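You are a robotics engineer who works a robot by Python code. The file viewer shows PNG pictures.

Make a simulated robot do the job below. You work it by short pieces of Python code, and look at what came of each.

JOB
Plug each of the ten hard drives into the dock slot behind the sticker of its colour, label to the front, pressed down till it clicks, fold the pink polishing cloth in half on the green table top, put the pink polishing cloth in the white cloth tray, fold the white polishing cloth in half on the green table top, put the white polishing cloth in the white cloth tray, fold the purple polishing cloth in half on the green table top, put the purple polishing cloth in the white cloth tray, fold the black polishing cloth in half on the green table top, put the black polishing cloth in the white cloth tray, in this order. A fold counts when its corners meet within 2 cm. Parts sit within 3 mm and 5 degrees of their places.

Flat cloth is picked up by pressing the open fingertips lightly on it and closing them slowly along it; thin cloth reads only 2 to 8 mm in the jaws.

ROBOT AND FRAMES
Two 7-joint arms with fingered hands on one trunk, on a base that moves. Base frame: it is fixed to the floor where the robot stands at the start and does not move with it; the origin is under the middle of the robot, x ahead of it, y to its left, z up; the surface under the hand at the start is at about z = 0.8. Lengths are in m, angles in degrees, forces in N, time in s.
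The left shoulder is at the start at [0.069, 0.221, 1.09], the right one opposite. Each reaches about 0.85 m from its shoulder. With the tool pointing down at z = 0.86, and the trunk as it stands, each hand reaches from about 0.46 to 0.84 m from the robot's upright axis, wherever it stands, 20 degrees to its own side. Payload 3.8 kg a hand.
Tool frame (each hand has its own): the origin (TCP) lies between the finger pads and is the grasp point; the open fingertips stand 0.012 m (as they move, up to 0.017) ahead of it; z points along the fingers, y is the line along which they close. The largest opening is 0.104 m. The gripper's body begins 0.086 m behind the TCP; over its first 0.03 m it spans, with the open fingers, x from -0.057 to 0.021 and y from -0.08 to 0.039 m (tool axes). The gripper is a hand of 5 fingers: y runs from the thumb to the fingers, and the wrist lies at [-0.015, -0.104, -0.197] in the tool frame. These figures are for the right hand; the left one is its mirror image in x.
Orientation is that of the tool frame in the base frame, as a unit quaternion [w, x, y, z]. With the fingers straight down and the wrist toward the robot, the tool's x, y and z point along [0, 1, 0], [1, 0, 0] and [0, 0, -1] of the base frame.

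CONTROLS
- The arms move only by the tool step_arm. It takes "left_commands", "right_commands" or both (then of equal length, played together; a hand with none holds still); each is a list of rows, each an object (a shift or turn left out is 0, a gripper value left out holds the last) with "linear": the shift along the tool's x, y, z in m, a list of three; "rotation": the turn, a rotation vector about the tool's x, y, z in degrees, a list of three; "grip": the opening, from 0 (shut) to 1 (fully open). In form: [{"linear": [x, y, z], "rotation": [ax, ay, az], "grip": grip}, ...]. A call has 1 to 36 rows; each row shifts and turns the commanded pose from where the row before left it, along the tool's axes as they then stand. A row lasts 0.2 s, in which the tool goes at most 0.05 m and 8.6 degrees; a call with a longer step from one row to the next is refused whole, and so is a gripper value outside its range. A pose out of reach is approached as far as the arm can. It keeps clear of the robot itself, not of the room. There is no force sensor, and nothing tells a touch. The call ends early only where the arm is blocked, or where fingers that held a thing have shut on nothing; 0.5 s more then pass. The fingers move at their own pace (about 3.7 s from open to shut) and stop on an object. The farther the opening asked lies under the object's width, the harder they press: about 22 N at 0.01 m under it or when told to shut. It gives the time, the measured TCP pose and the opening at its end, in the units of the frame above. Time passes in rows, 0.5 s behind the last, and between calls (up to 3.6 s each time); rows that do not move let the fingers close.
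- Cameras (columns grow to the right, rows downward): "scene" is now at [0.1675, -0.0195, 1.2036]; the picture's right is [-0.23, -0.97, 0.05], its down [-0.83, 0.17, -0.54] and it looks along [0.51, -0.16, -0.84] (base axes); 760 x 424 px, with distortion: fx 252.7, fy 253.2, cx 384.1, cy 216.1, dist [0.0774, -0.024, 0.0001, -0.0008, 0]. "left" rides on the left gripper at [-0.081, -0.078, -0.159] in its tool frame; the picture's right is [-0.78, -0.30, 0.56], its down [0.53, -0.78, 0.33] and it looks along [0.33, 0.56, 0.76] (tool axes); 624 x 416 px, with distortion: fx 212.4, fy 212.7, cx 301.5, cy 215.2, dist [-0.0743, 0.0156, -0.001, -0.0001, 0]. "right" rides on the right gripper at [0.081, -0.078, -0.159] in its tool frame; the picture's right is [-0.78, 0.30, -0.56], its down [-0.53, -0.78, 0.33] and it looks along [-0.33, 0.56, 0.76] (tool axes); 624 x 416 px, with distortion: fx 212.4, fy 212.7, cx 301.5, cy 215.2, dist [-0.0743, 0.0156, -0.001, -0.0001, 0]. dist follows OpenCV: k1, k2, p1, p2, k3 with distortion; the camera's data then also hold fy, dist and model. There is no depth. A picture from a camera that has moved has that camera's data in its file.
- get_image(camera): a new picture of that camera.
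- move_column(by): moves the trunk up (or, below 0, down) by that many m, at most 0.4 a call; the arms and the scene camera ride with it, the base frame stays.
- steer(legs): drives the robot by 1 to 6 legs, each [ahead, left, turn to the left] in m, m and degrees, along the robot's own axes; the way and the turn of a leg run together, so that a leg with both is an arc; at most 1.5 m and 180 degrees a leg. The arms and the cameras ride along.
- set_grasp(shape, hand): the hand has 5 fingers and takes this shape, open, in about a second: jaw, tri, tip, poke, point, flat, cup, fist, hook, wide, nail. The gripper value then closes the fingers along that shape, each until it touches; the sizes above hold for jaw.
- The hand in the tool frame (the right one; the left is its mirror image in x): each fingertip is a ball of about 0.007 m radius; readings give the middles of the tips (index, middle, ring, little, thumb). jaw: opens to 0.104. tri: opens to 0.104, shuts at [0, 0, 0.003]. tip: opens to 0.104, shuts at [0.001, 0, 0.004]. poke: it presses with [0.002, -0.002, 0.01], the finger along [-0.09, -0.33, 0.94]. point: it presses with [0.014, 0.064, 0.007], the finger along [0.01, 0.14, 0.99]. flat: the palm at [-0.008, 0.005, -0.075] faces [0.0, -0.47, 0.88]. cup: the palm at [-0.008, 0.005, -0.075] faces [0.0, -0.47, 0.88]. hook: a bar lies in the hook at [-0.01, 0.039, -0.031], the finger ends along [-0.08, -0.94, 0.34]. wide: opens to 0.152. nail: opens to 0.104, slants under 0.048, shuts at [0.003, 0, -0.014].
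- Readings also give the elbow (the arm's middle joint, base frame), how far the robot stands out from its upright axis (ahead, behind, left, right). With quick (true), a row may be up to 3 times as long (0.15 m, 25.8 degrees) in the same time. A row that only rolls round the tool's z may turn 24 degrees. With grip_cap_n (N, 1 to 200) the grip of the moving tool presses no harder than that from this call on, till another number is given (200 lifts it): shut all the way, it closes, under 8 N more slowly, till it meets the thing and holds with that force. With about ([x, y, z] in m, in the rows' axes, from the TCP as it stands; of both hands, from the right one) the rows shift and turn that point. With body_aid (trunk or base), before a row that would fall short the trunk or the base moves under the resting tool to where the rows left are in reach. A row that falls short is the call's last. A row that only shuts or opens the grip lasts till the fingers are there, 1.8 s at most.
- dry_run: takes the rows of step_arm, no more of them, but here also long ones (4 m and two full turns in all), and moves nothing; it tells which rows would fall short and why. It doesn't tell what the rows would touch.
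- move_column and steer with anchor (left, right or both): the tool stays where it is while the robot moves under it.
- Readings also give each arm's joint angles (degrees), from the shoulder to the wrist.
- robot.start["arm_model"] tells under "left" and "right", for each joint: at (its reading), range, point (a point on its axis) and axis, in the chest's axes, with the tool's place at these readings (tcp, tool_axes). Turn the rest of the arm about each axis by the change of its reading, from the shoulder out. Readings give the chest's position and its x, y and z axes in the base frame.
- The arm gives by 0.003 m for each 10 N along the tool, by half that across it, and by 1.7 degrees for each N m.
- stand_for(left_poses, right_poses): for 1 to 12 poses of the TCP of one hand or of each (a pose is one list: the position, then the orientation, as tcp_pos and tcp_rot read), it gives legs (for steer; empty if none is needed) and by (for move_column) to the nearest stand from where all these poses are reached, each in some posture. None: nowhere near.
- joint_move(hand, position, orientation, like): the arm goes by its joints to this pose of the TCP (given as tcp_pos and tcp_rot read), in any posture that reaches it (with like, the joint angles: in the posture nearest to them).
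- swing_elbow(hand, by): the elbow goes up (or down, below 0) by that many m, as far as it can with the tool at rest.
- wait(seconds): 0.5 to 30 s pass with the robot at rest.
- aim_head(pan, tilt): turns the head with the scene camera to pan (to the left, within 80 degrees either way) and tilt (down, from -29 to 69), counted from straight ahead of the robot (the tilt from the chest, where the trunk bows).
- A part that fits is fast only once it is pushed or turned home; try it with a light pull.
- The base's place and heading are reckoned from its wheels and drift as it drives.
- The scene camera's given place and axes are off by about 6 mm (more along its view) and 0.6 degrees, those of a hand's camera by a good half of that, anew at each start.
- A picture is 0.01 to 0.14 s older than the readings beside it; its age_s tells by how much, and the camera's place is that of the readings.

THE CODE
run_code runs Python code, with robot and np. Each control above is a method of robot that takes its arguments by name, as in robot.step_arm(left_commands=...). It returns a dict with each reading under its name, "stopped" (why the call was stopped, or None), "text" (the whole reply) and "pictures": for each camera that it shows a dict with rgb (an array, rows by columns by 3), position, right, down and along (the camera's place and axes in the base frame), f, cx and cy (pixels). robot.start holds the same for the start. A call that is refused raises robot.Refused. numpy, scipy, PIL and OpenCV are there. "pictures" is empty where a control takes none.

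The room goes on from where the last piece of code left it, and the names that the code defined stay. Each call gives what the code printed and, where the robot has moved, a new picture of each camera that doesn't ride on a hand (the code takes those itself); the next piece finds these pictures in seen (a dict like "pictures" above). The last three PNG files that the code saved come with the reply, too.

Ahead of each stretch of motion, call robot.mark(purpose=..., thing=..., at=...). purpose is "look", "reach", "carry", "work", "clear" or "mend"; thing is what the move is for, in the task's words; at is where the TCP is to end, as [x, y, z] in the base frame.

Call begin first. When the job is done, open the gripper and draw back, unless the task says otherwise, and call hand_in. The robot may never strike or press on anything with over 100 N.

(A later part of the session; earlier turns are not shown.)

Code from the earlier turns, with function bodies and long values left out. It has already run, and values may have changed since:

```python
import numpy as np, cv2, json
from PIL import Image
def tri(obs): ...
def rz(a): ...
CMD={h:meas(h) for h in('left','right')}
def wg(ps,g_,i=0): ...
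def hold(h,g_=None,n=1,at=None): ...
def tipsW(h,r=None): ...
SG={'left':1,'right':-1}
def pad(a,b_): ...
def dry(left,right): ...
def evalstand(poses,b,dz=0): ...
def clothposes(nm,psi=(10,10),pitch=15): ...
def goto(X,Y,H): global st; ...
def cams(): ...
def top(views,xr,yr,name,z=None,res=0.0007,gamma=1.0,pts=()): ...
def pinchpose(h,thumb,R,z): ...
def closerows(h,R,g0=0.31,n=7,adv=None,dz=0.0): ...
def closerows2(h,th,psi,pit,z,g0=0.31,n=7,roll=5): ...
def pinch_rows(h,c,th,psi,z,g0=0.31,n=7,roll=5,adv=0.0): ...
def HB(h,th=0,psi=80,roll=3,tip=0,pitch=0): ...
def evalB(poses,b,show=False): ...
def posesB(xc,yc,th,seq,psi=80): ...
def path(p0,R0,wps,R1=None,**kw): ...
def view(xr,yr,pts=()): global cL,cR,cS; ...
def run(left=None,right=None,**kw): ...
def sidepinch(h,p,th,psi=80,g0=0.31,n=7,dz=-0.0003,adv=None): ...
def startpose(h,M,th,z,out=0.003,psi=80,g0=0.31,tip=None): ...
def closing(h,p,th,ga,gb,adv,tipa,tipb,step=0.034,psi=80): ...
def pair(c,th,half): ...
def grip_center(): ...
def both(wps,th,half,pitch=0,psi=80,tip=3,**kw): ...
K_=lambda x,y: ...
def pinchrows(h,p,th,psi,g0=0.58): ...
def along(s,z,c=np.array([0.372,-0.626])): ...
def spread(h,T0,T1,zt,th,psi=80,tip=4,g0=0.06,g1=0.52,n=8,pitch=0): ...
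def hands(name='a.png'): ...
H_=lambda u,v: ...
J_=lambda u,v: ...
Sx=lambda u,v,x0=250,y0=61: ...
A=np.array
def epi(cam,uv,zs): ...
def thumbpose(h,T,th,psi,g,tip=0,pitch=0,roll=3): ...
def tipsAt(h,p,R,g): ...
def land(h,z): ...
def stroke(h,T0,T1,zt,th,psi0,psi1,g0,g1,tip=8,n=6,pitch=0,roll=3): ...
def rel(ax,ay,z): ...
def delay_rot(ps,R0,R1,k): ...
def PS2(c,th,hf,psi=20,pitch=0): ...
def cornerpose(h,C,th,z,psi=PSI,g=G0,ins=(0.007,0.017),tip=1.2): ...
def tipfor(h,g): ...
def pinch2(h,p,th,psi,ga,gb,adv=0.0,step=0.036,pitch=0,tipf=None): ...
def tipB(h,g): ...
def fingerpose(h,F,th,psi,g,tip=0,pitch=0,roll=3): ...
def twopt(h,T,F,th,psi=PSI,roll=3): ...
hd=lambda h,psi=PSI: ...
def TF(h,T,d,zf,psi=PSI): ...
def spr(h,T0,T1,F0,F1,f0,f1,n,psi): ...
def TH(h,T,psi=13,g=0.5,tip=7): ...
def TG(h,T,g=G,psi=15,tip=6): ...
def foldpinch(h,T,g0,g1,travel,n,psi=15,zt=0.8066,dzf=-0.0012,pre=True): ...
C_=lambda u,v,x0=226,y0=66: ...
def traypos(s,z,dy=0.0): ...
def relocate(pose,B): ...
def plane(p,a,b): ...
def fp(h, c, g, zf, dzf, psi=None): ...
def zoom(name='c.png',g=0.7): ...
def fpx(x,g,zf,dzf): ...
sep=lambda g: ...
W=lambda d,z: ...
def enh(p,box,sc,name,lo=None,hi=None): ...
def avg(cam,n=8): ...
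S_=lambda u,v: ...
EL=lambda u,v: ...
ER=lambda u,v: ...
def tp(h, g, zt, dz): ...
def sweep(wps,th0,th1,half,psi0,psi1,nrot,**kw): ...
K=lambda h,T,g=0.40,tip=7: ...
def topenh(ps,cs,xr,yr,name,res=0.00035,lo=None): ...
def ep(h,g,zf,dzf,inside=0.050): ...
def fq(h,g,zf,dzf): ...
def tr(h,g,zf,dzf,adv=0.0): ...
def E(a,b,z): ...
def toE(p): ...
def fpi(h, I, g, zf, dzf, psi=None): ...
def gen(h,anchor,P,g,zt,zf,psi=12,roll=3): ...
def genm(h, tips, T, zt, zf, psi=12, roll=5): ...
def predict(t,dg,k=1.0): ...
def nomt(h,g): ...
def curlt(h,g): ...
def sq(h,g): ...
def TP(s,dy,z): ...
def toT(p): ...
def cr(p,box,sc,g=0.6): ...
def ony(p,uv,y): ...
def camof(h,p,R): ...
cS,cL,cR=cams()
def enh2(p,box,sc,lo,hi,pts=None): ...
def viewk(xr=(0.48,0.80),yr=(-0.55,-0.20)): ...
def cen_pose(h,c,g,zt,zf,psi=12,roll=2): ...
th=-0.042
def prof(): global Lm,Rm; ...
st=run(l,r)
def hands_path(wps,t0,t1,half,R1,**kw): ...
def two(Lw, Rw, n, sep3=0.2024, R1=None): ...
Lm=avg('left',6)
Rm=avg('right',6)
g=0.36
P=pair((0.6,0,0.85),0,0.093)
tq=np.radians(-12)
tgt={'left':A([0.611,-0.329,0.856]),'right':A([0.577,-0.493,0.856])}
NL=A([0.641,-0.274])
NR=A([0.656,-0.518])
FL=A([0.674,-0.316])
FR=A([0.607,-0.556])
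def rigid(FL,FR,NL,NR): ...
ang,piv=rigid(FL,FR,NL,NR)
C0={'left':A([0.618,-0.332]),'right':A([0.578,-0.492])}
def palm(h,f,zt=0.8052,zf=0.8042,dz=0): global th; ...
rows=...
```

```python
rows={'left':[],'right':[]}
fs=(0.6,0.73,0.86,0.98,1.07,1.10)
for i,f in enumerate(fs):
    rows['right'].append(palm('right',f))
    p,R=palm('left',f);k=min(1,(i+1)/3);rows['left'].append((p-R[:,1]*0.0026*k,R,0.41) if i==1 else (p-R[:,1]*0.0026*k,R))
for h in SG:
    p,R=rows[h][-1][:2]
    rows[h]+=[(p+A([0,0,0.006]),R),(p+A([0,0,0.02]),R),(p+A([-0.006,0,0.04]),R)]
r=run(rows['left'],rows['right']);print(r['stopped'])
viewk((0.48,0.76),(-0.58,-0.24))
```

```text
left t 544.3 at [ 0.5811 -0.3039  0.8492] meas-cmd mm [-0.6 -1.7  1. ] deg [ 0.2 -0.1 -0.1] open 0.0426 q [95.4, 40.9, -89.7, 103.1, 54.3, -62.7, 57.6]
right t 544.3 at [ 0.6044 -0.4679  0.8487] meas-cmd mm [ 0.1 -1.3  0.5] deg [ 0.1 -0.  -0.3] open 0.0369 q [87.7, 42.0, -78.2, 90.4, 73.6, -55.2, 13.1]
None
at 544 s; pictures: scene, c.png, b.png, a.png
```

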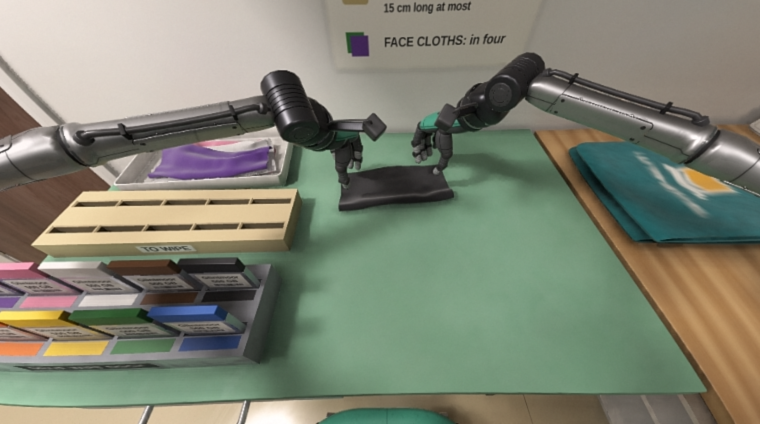

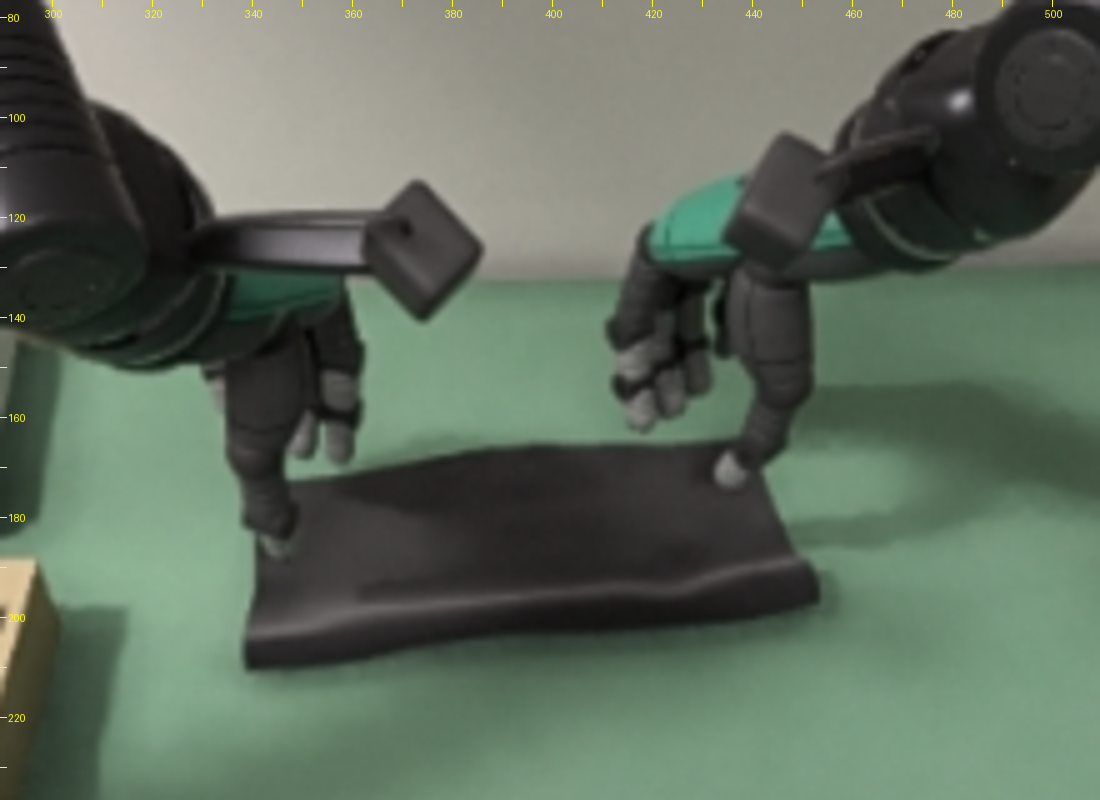

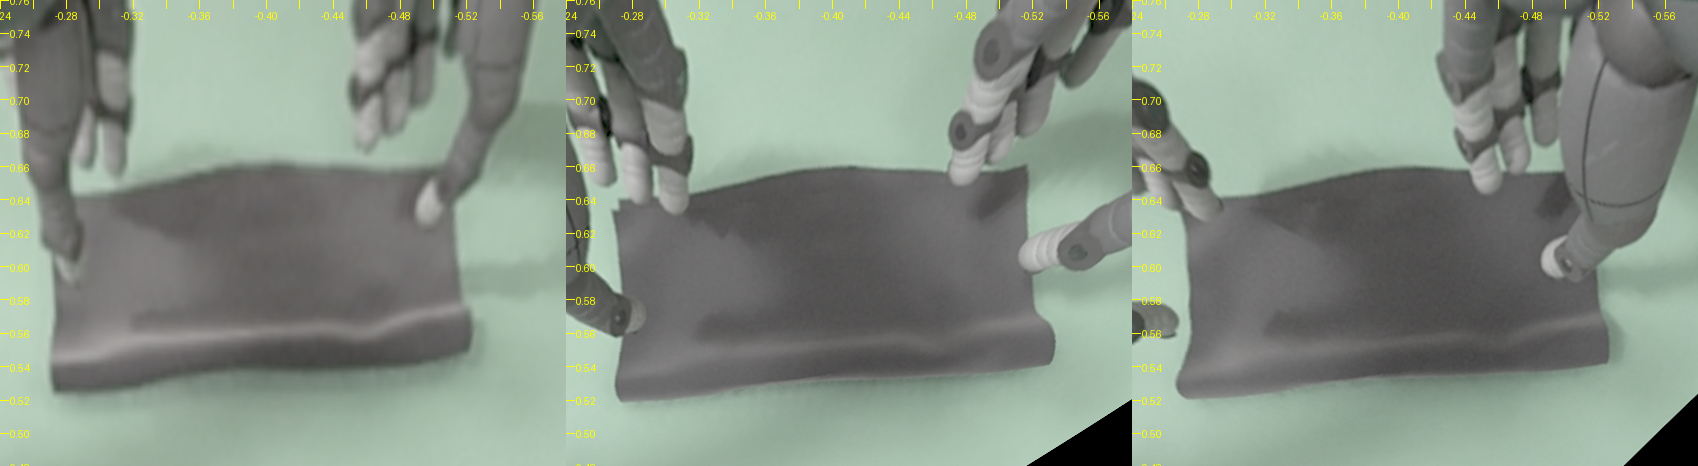

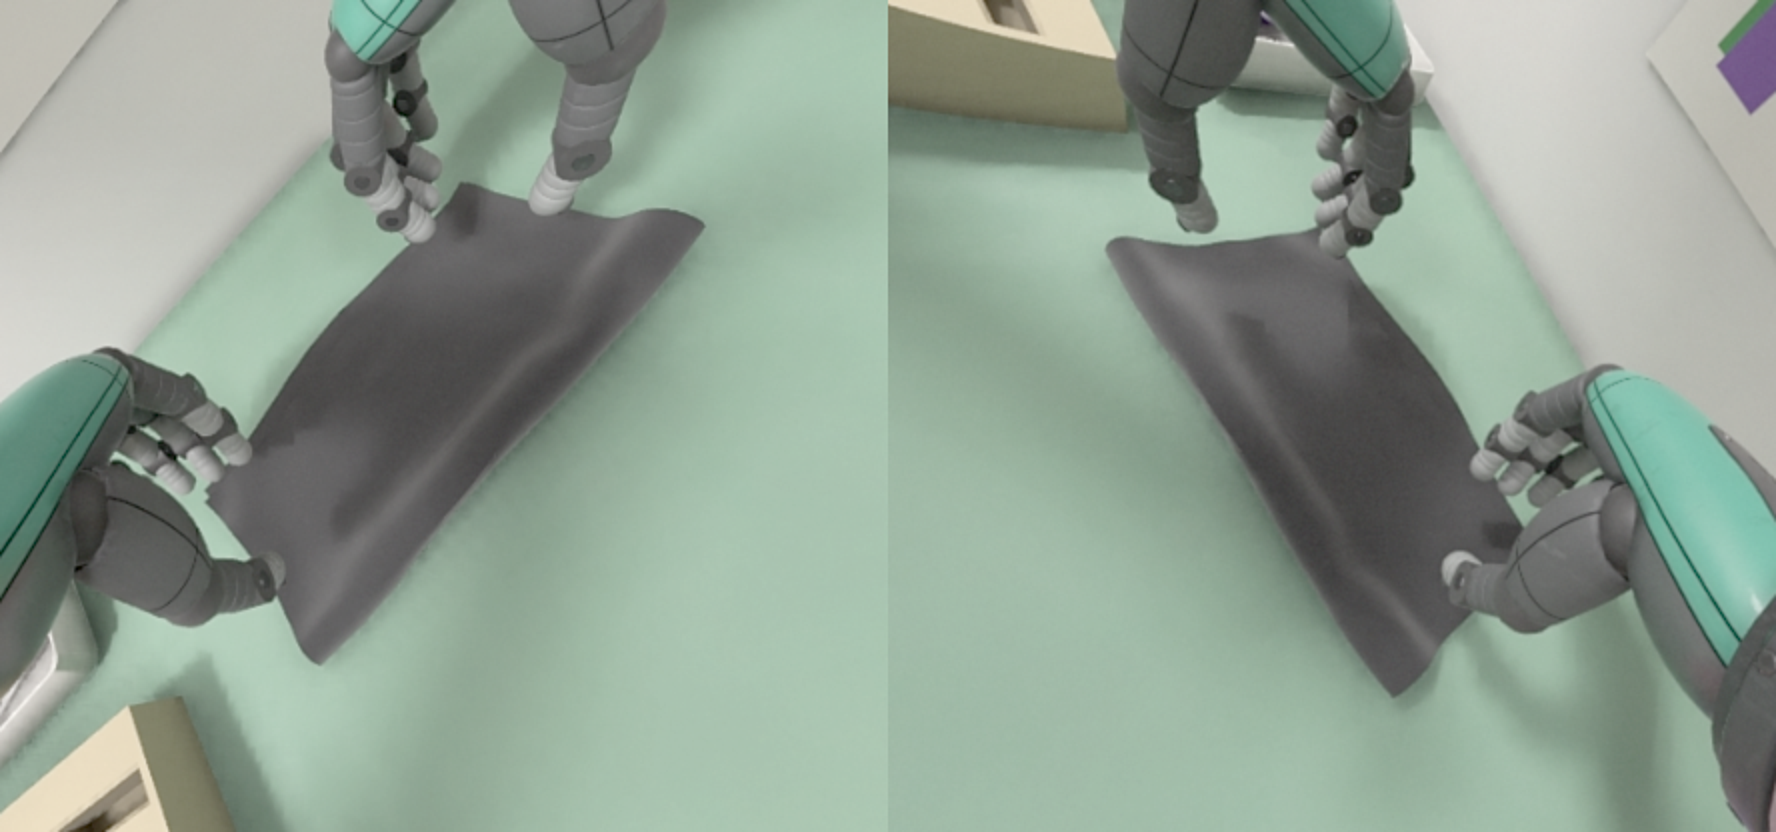

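```python
th=0.085;g=0.38
IX={'left':A([0.558,-0.303]),'right':A([0.575,-0.483])}
G0={h:gen(h,'index',IX[h],g,0.8062,0.8047,roll=2) for h in SG}
rows={}
for h in SG:
    p,R,_=G0[h]
    print(h,(nomt(h,g)@R.T+p)[[0,1,4]].round(4).tolist())
    rows[h]=wg(path(*CMD[h],[p+A([0,0,0.03]),p+A([0,0,0.006])],R,n=5,rad=0.02),g)+[(p,R),(p,R)]
for i in range(len(rows['left'])):
    cl=rows['left'][i][0]+rows['left'][i][1]@A([-0.081,-0.078,-0.159]);cr_=rows['right'][i][0]+rows['right'][i][1]@A([0.081,-0.078,-0.159]);print(np.linalg.norm(cl-cr_).round(3),end=' ')
if dry(rows['left'],rows['right']):
    robot.mark(purpose='reach',thing='black polishing cloth',at=list((G0['left'][0]+G0['right'][0])/2))
    r=run(rows['left'],rows['right']);print(r['stopped'])
    for h in SG:print(tipsW(h).round(4))
    viewk((0.46,0.70),(-0.56,-0.24));prof()
```

```text
left [[0.5572, -0.3029, 0.8053], [0.5596, -0.2866, 0.8051], [0.5045, -0.2902, 0.8059]]
right [[0.5742, -0.4832, 0.8051], [0.5793, -0.4989, 0.8049], [0.5244, -0.5047, 0.8061]]
0.091 0.094 0.101 0.098 0.089 0.089 0.089 every row is in reach
left t 546.1 at [ 0.5313 -0.2958  0.8114] meas-cmd mm [-0.4 -2.3  2.4] deg [-0.1 -0.5 -0.2] open 0.0401 q [91.9, 43.9, -92.9, 114.0, 43.4, -69.3, 75.4]
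right t 546.1 at [ 0.5508 -0.4981  0.8105] meas-cmd mm [ 0.1 -1.3  1.5] deg [-0.  -0.4 -0.2] open 0.0388 q [83.5, 52.2, -81.8, 107.9, 54.1, -57.3, 43.8]
None
[[ 0.5567 -0.3059  0.808 ]
 [ 0.5592 -0.2887  0.8077]
 [ 0.5618 -0.2722  0.8116]
 [ 0.5665 -0.2568  0.8222]
 [ 0.5047 -0.2923  0.8081]]
[[ 0.5731 -0.4848  0.8063]
 [ 0.5796 -0.5003  0.8062]
 [ 0.5843 -0.5159  0.8099]
 [ 0.5922 -0.5299  0.8203]
 [ 0.5256 -0.5055  0.8081]]
at 546 s; pictures: scene, b.png, a.png, t.png
```

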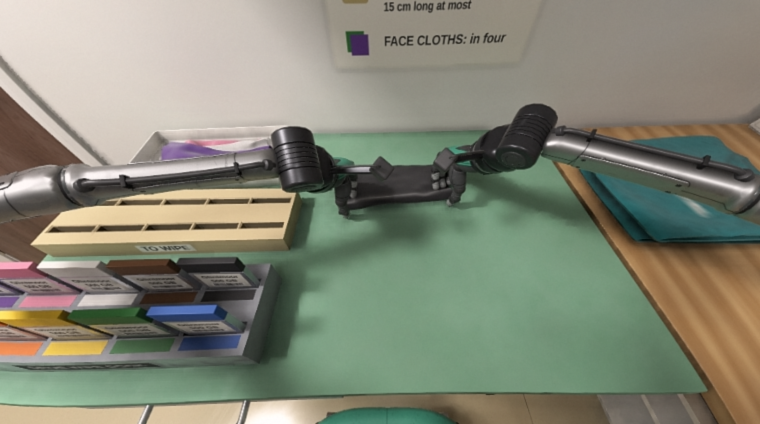

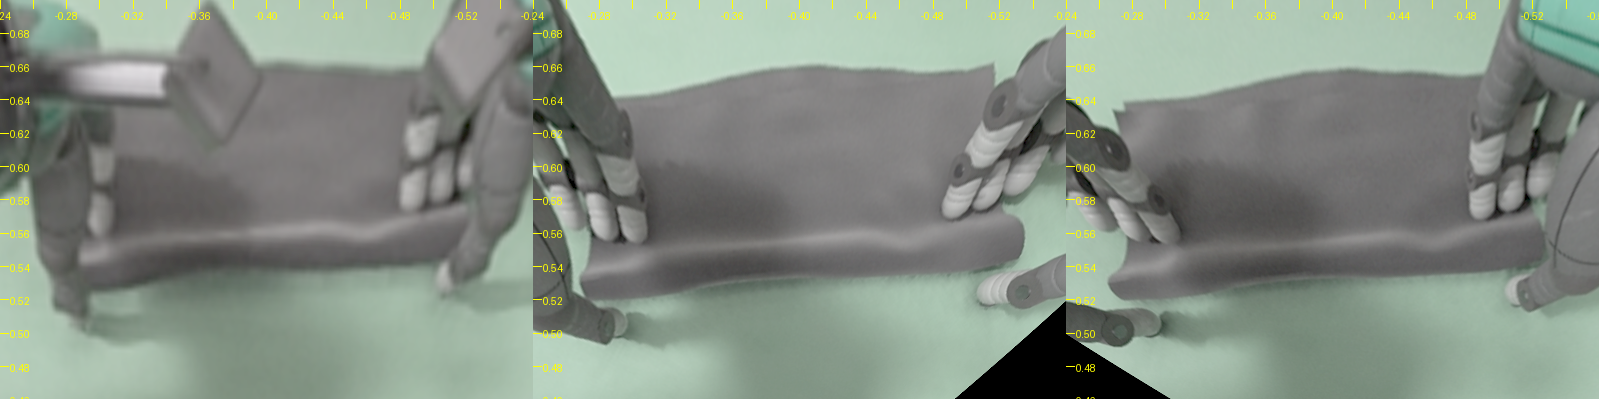

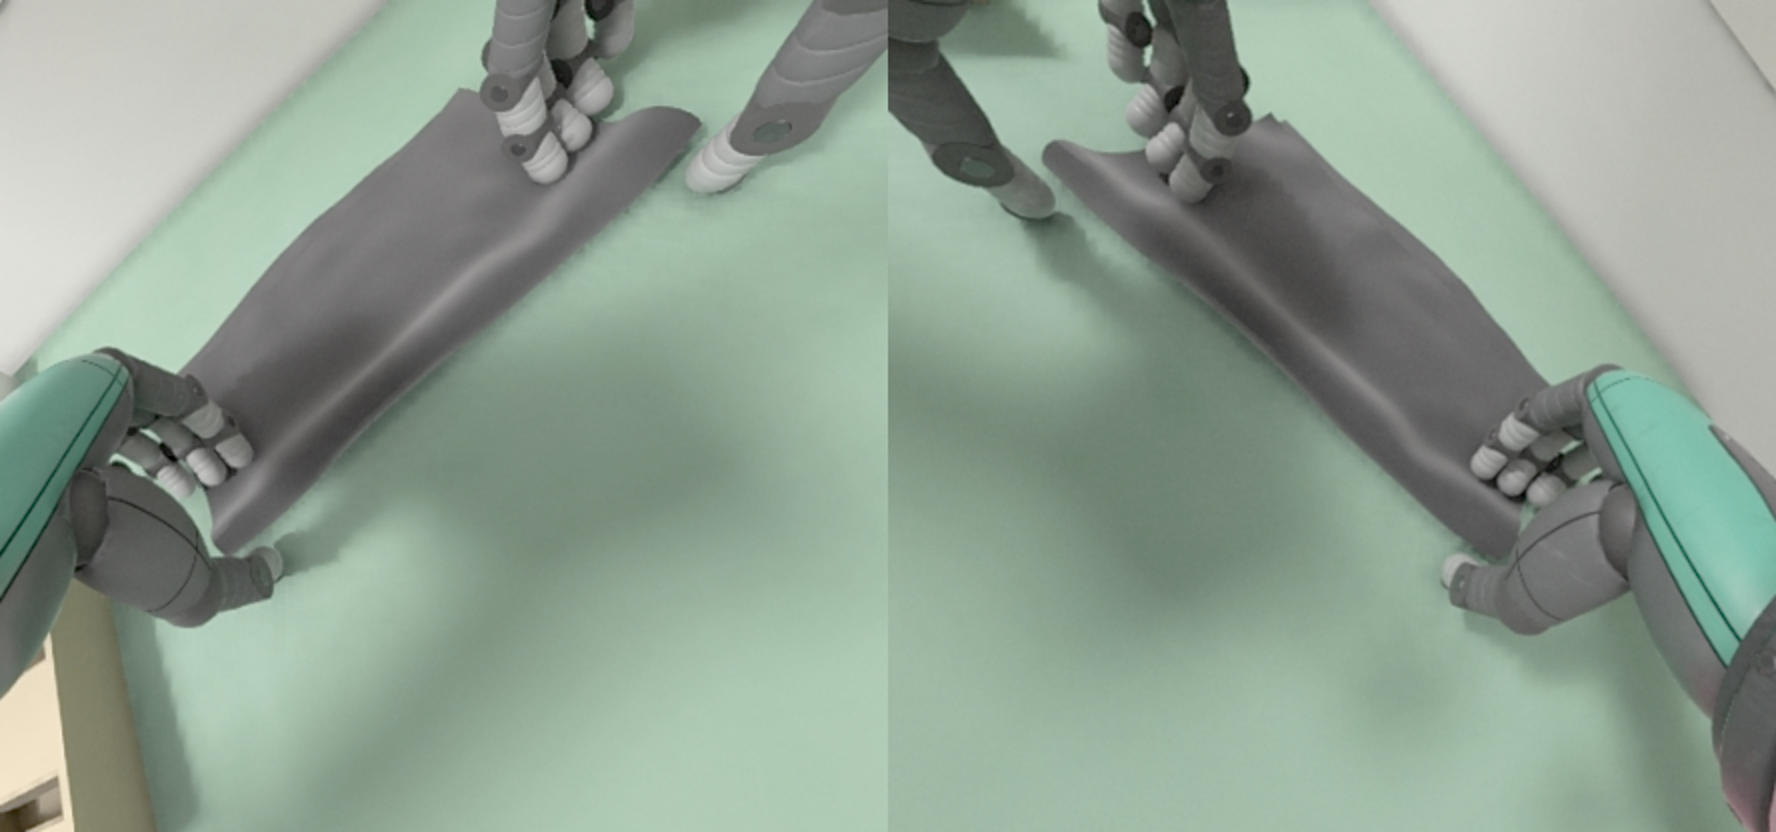

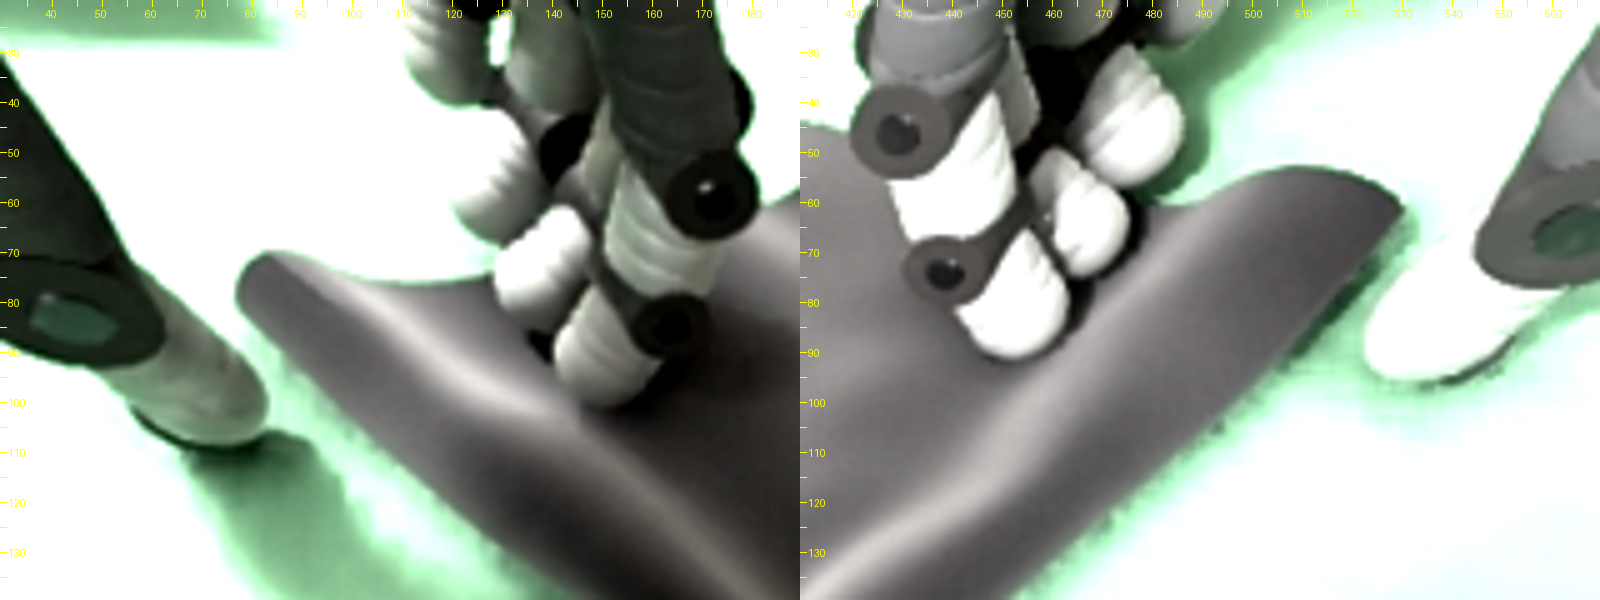

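```python
gs=[0.335,0.29,0.245,0.21]
rows={h:[gen(h,'index',IX[h],g_,0.8060,0.8050,roll=2) for g_ in gs] for h in SG}
r=run(rows['left'],rows['right']);print(r['stopped'])
for h in SG:print(tipsW(h).round(4))
viewk((0.46,0.70),(-0.56,-0.24));prof()
```

```text
left t 547.4 at [ 0.5395 -0.2963  0.8099] meas-cmd mm [-0.9 -1.7  0.9] deg [ 0.1  0.  -0.2] open 0.0198 q [91.8, 43.2, -92.7, 112.2, 43.7, -68.6, 74.5]
right t 547.4 at [ 0.5587 -0.4951  0.8096] meas-cmd mm [-0.4 -0.9  0.6] deg [ 0.2  0.1 -0.2] open 0.0205 q [83.4, 51.0, -81.5, 106.1, 54.6, -56.7, 43.2]
None
[[ 0.5487 -0.3021  0.8088]
 [ 0.557  -0.2882  0.8077]
 [ 0.557  -0.2711  0.8095]
 [ 0.5607 -0.2565  0.8213]
 [ 0.5348 -0.2976  0.8106]]
[[ 0.569  -0.4865  0.8084]
 [ 0.5763 -0.5009  0.8067]
 [ 0.5798 -0.517   0.8083]
 [ 0.5866 -0.5319  0.8199]
 [ 0.5546 -0.4955  0.8119]]
at 548 s; pictures: scene, b.png, a.png, t.png
```

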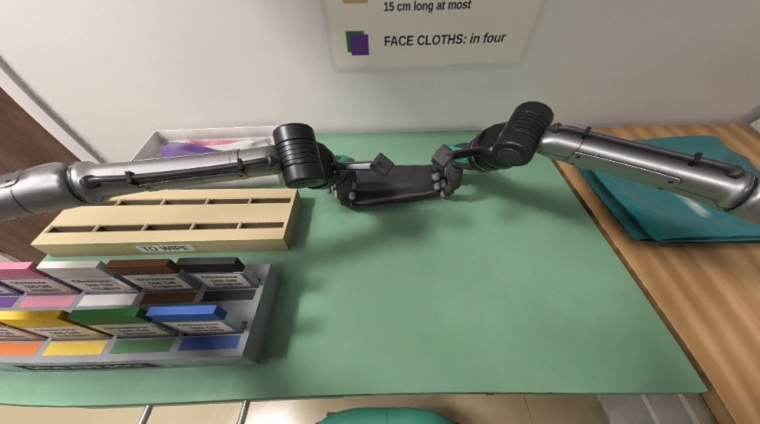

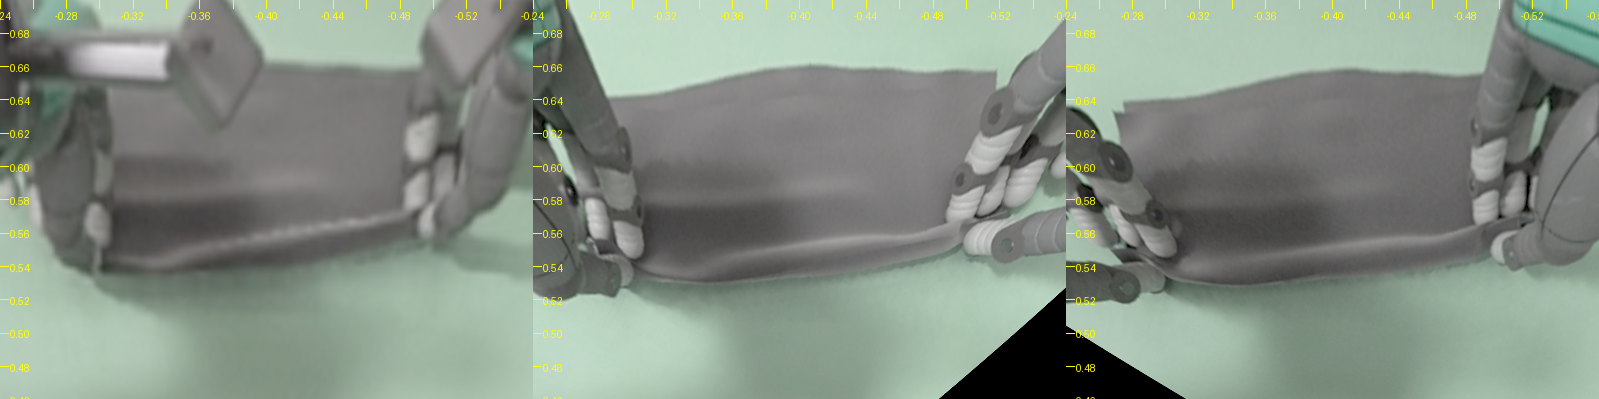

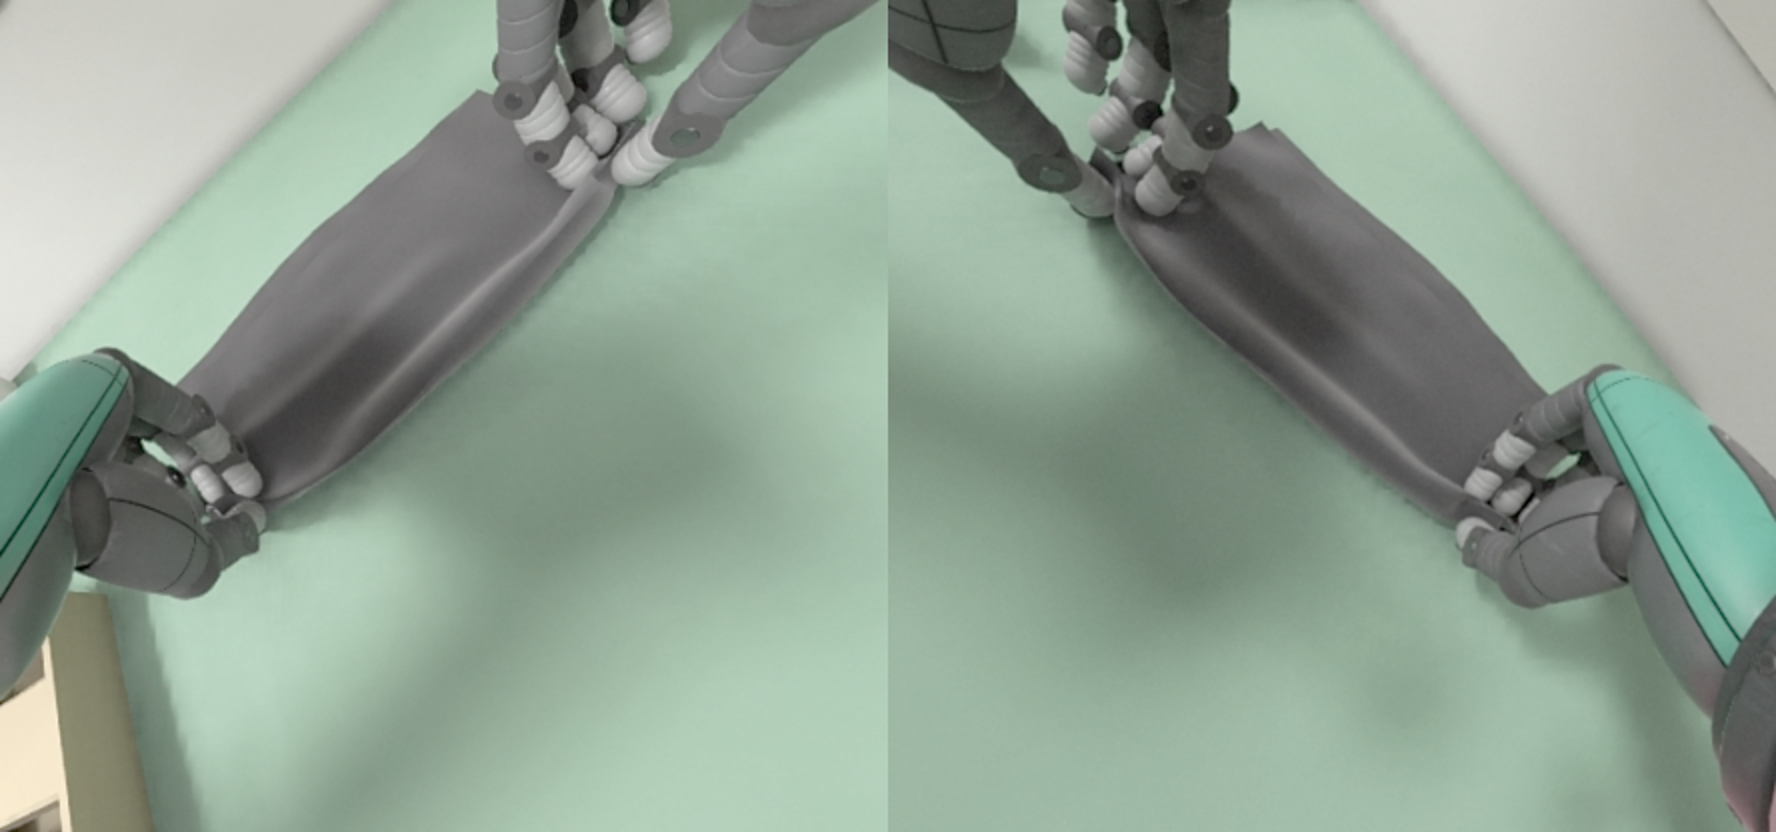

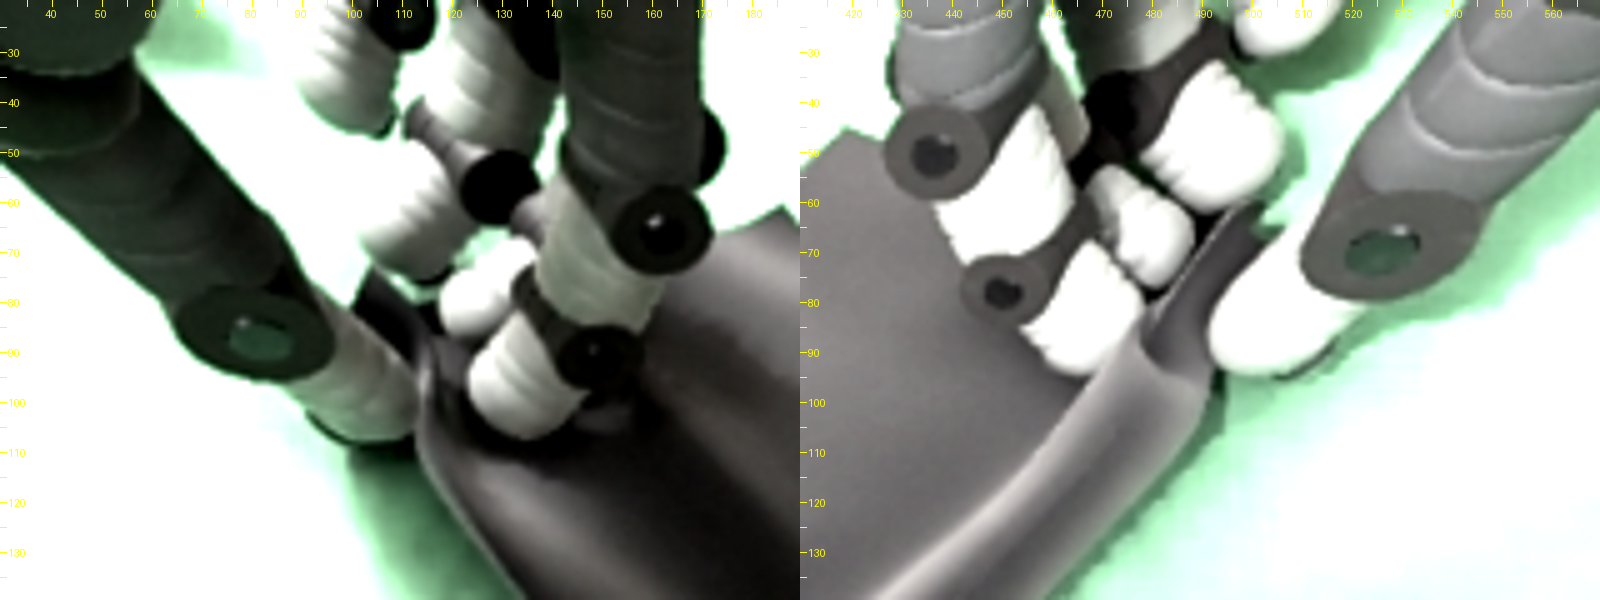

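```python
Sm=avg('scene',6)
a=enh2(Lm,(460,45,520,110),10,10,120);b=enh2(Rm,(275,225,335,290),10,10,120);c=enh2(Sm,(420,170,480,235),10,10,120)
Image.fromarray(np.hstack([a,b,c])).save('t.png')
a=enh2(Rm,(85,60,145,125),10,10,100);b=enh2(Lm,(270,220,330,285),10,10,120);c=enh2(Sm,(320,170,380,235),10,10,120)
Image.fromarray(np.hstack([a,b,c])).save('u.png')
```

```text
at 548 s; pictures: t.png, u.png
```

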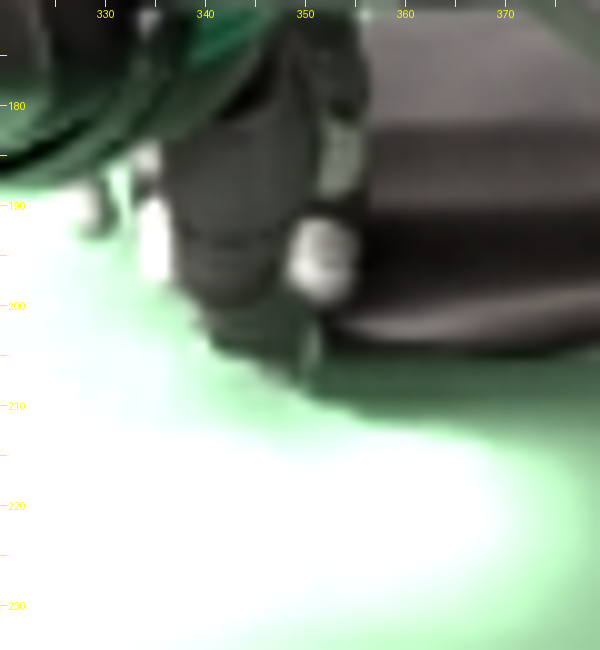

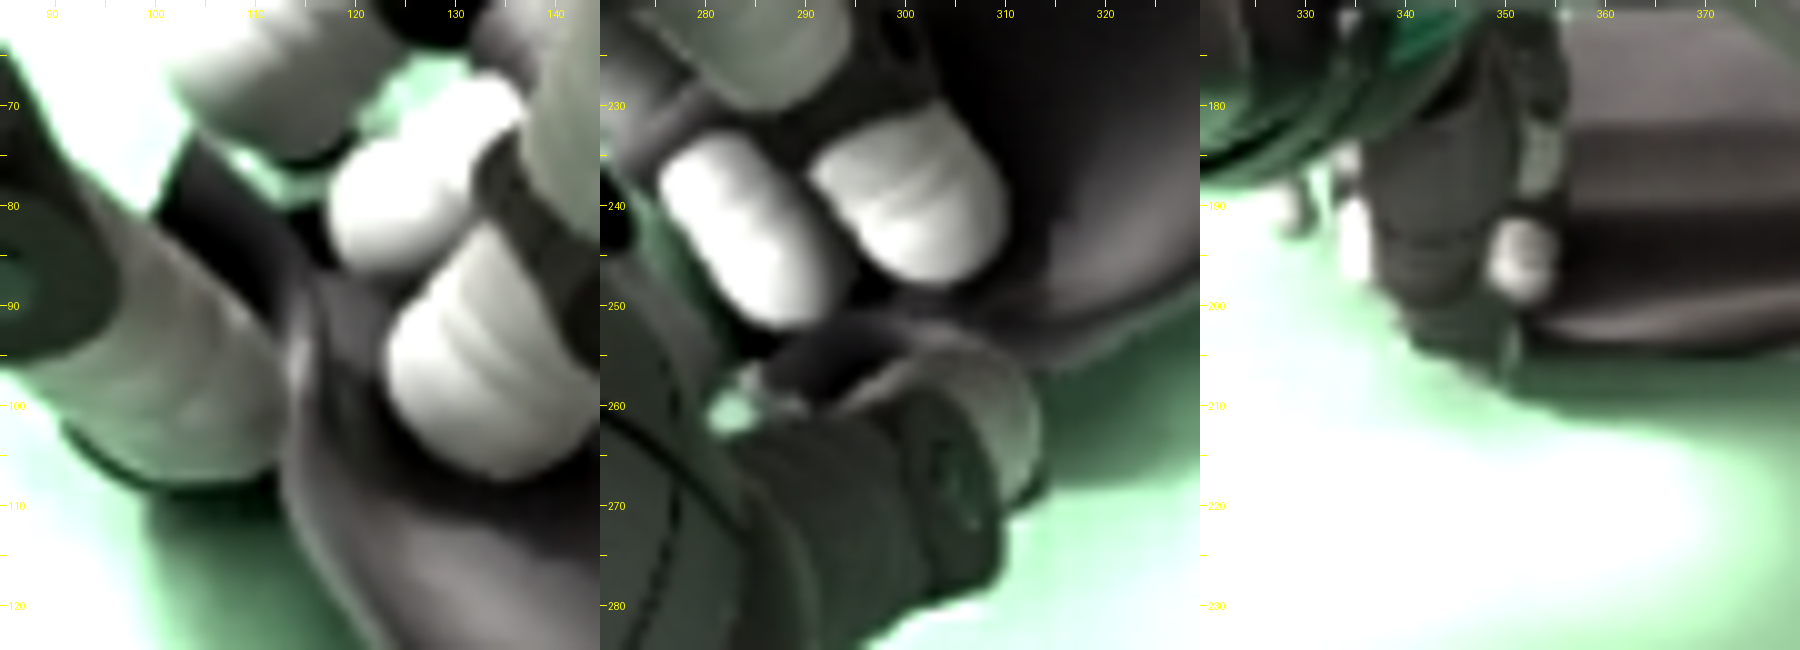

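```python
a=enh2(Lm,(460,45,520,110),10,10,120);b=enh2(Rm,(275,225,335,290),10,10,120);c=enh2(Sm,(420,170,480,235),10,10,120)
Image.fromarray(np.hstack([a,b,c])).save('v.png')
print('crest R',tri([(cL,(478,86)),(cR,(298,250))]))
print('end R',tri([(cL,(498,60)),(cR,(316,263))]))
```

```text
crest R (array([ 0.5660734 , -0.4977787 ,  0.80133806]), [array([-1.5, -1.1]), array([-1. ,  1.3])])
end R (array([ 0.56883072, -0.5191517 ,  0.80602499]), [array([-0.5, -0.3]), array([-0.3,  0.4])])
at 548 s; pictures: t.png, v.png
```

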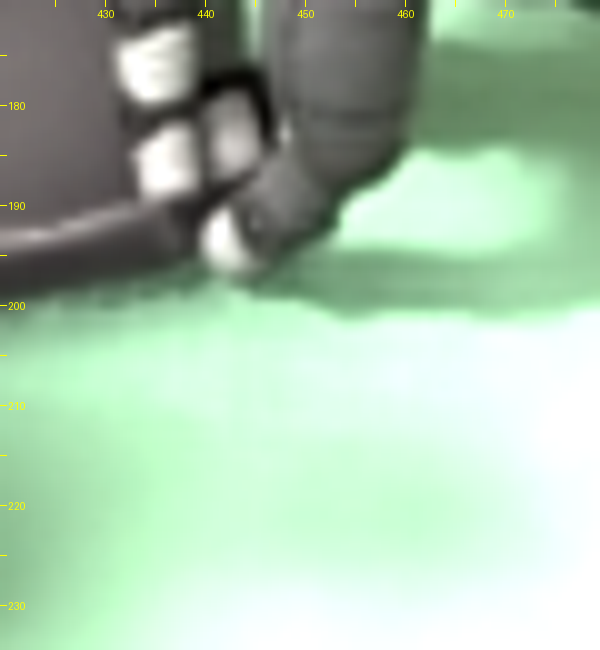

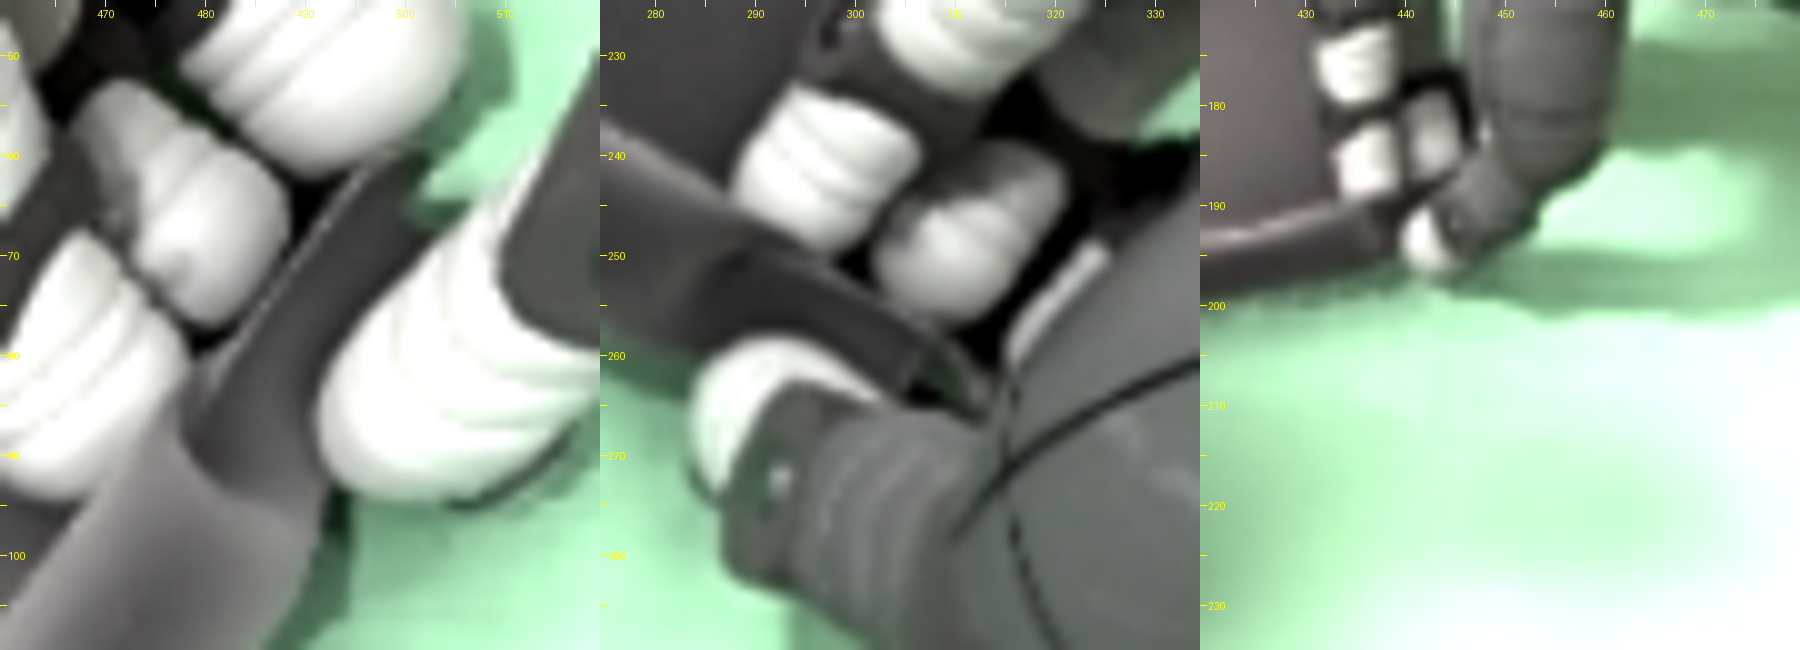

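```python
print(np.round(st['right_fingertips'],4));print(nomt('right',0.21).round(4))
robot.mark(purpose='mend',thing='black polishing cloth',at=list(gen('right','index',IX['right'],0.37,0.8062,0.8047,roll=2)[0]))
rows=[gen('right','index',IX['right'],g_,zt,0.8047,roll=2) for g_,zt in [(0.26,0.8075),(0.31,0.8075),(0.37,0.8068)]]
r=run(None,rows,grip_cap_n=2);print(r['stopped'])
for h in SG:print(tipsW(h).round(4))
viewk((0.46,0.70),(-0.56,-0.24));prof()
```

```text
[[ 0.0052  0.0123  0.0014]
 [-0.0107  0.0152  0.0025]
 [-0.0271  0.0139  0.0003]
 [-0.0428  0.0162 -0.012 ]
 [ 0.0009 -0.004  -0.0023]]
[[ 0.006   0.0176  0.004 ]
 [-0.0105  0.0179  0.0036]
 [-0.0285  0.0179  0.0004]
 [-0.042   0.0199 -0.012 ]
 [ 0.     -0.0186  0.003 ]]
right t 549.0 at [ 0.5503 -0.4975  0.8104] meas-cmd mm [-1.  -0.9  1.1] deg [ 0.1 -0.2 -0.2] open 0.0381 q [83.5, 51.8, -81.4, 107.4, 55.0, -57.9, 43.2]
None
[[ 0.5508 -0.304   0.8079]
 [ 0.5558 -0.2877  0.8065]
 [ 0.551  -0.2708  0.8112]
 [ 0.5549 -0.2558  0.8223]
 [ 0.5266 -0.2953  0.8082]]
[[ 0.5738 -0.4841  0.8066]
 [ 0.5796 -0.4999  0.8058]
 [ 0.5845 -0.5163  0.809 ]
 [ 0.5898 -0.5302  0.8201]
 [ 0.5245 -0.5054  0.8078]]
at 549 s; pictures: scene, b.png, a.png, t.png
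```

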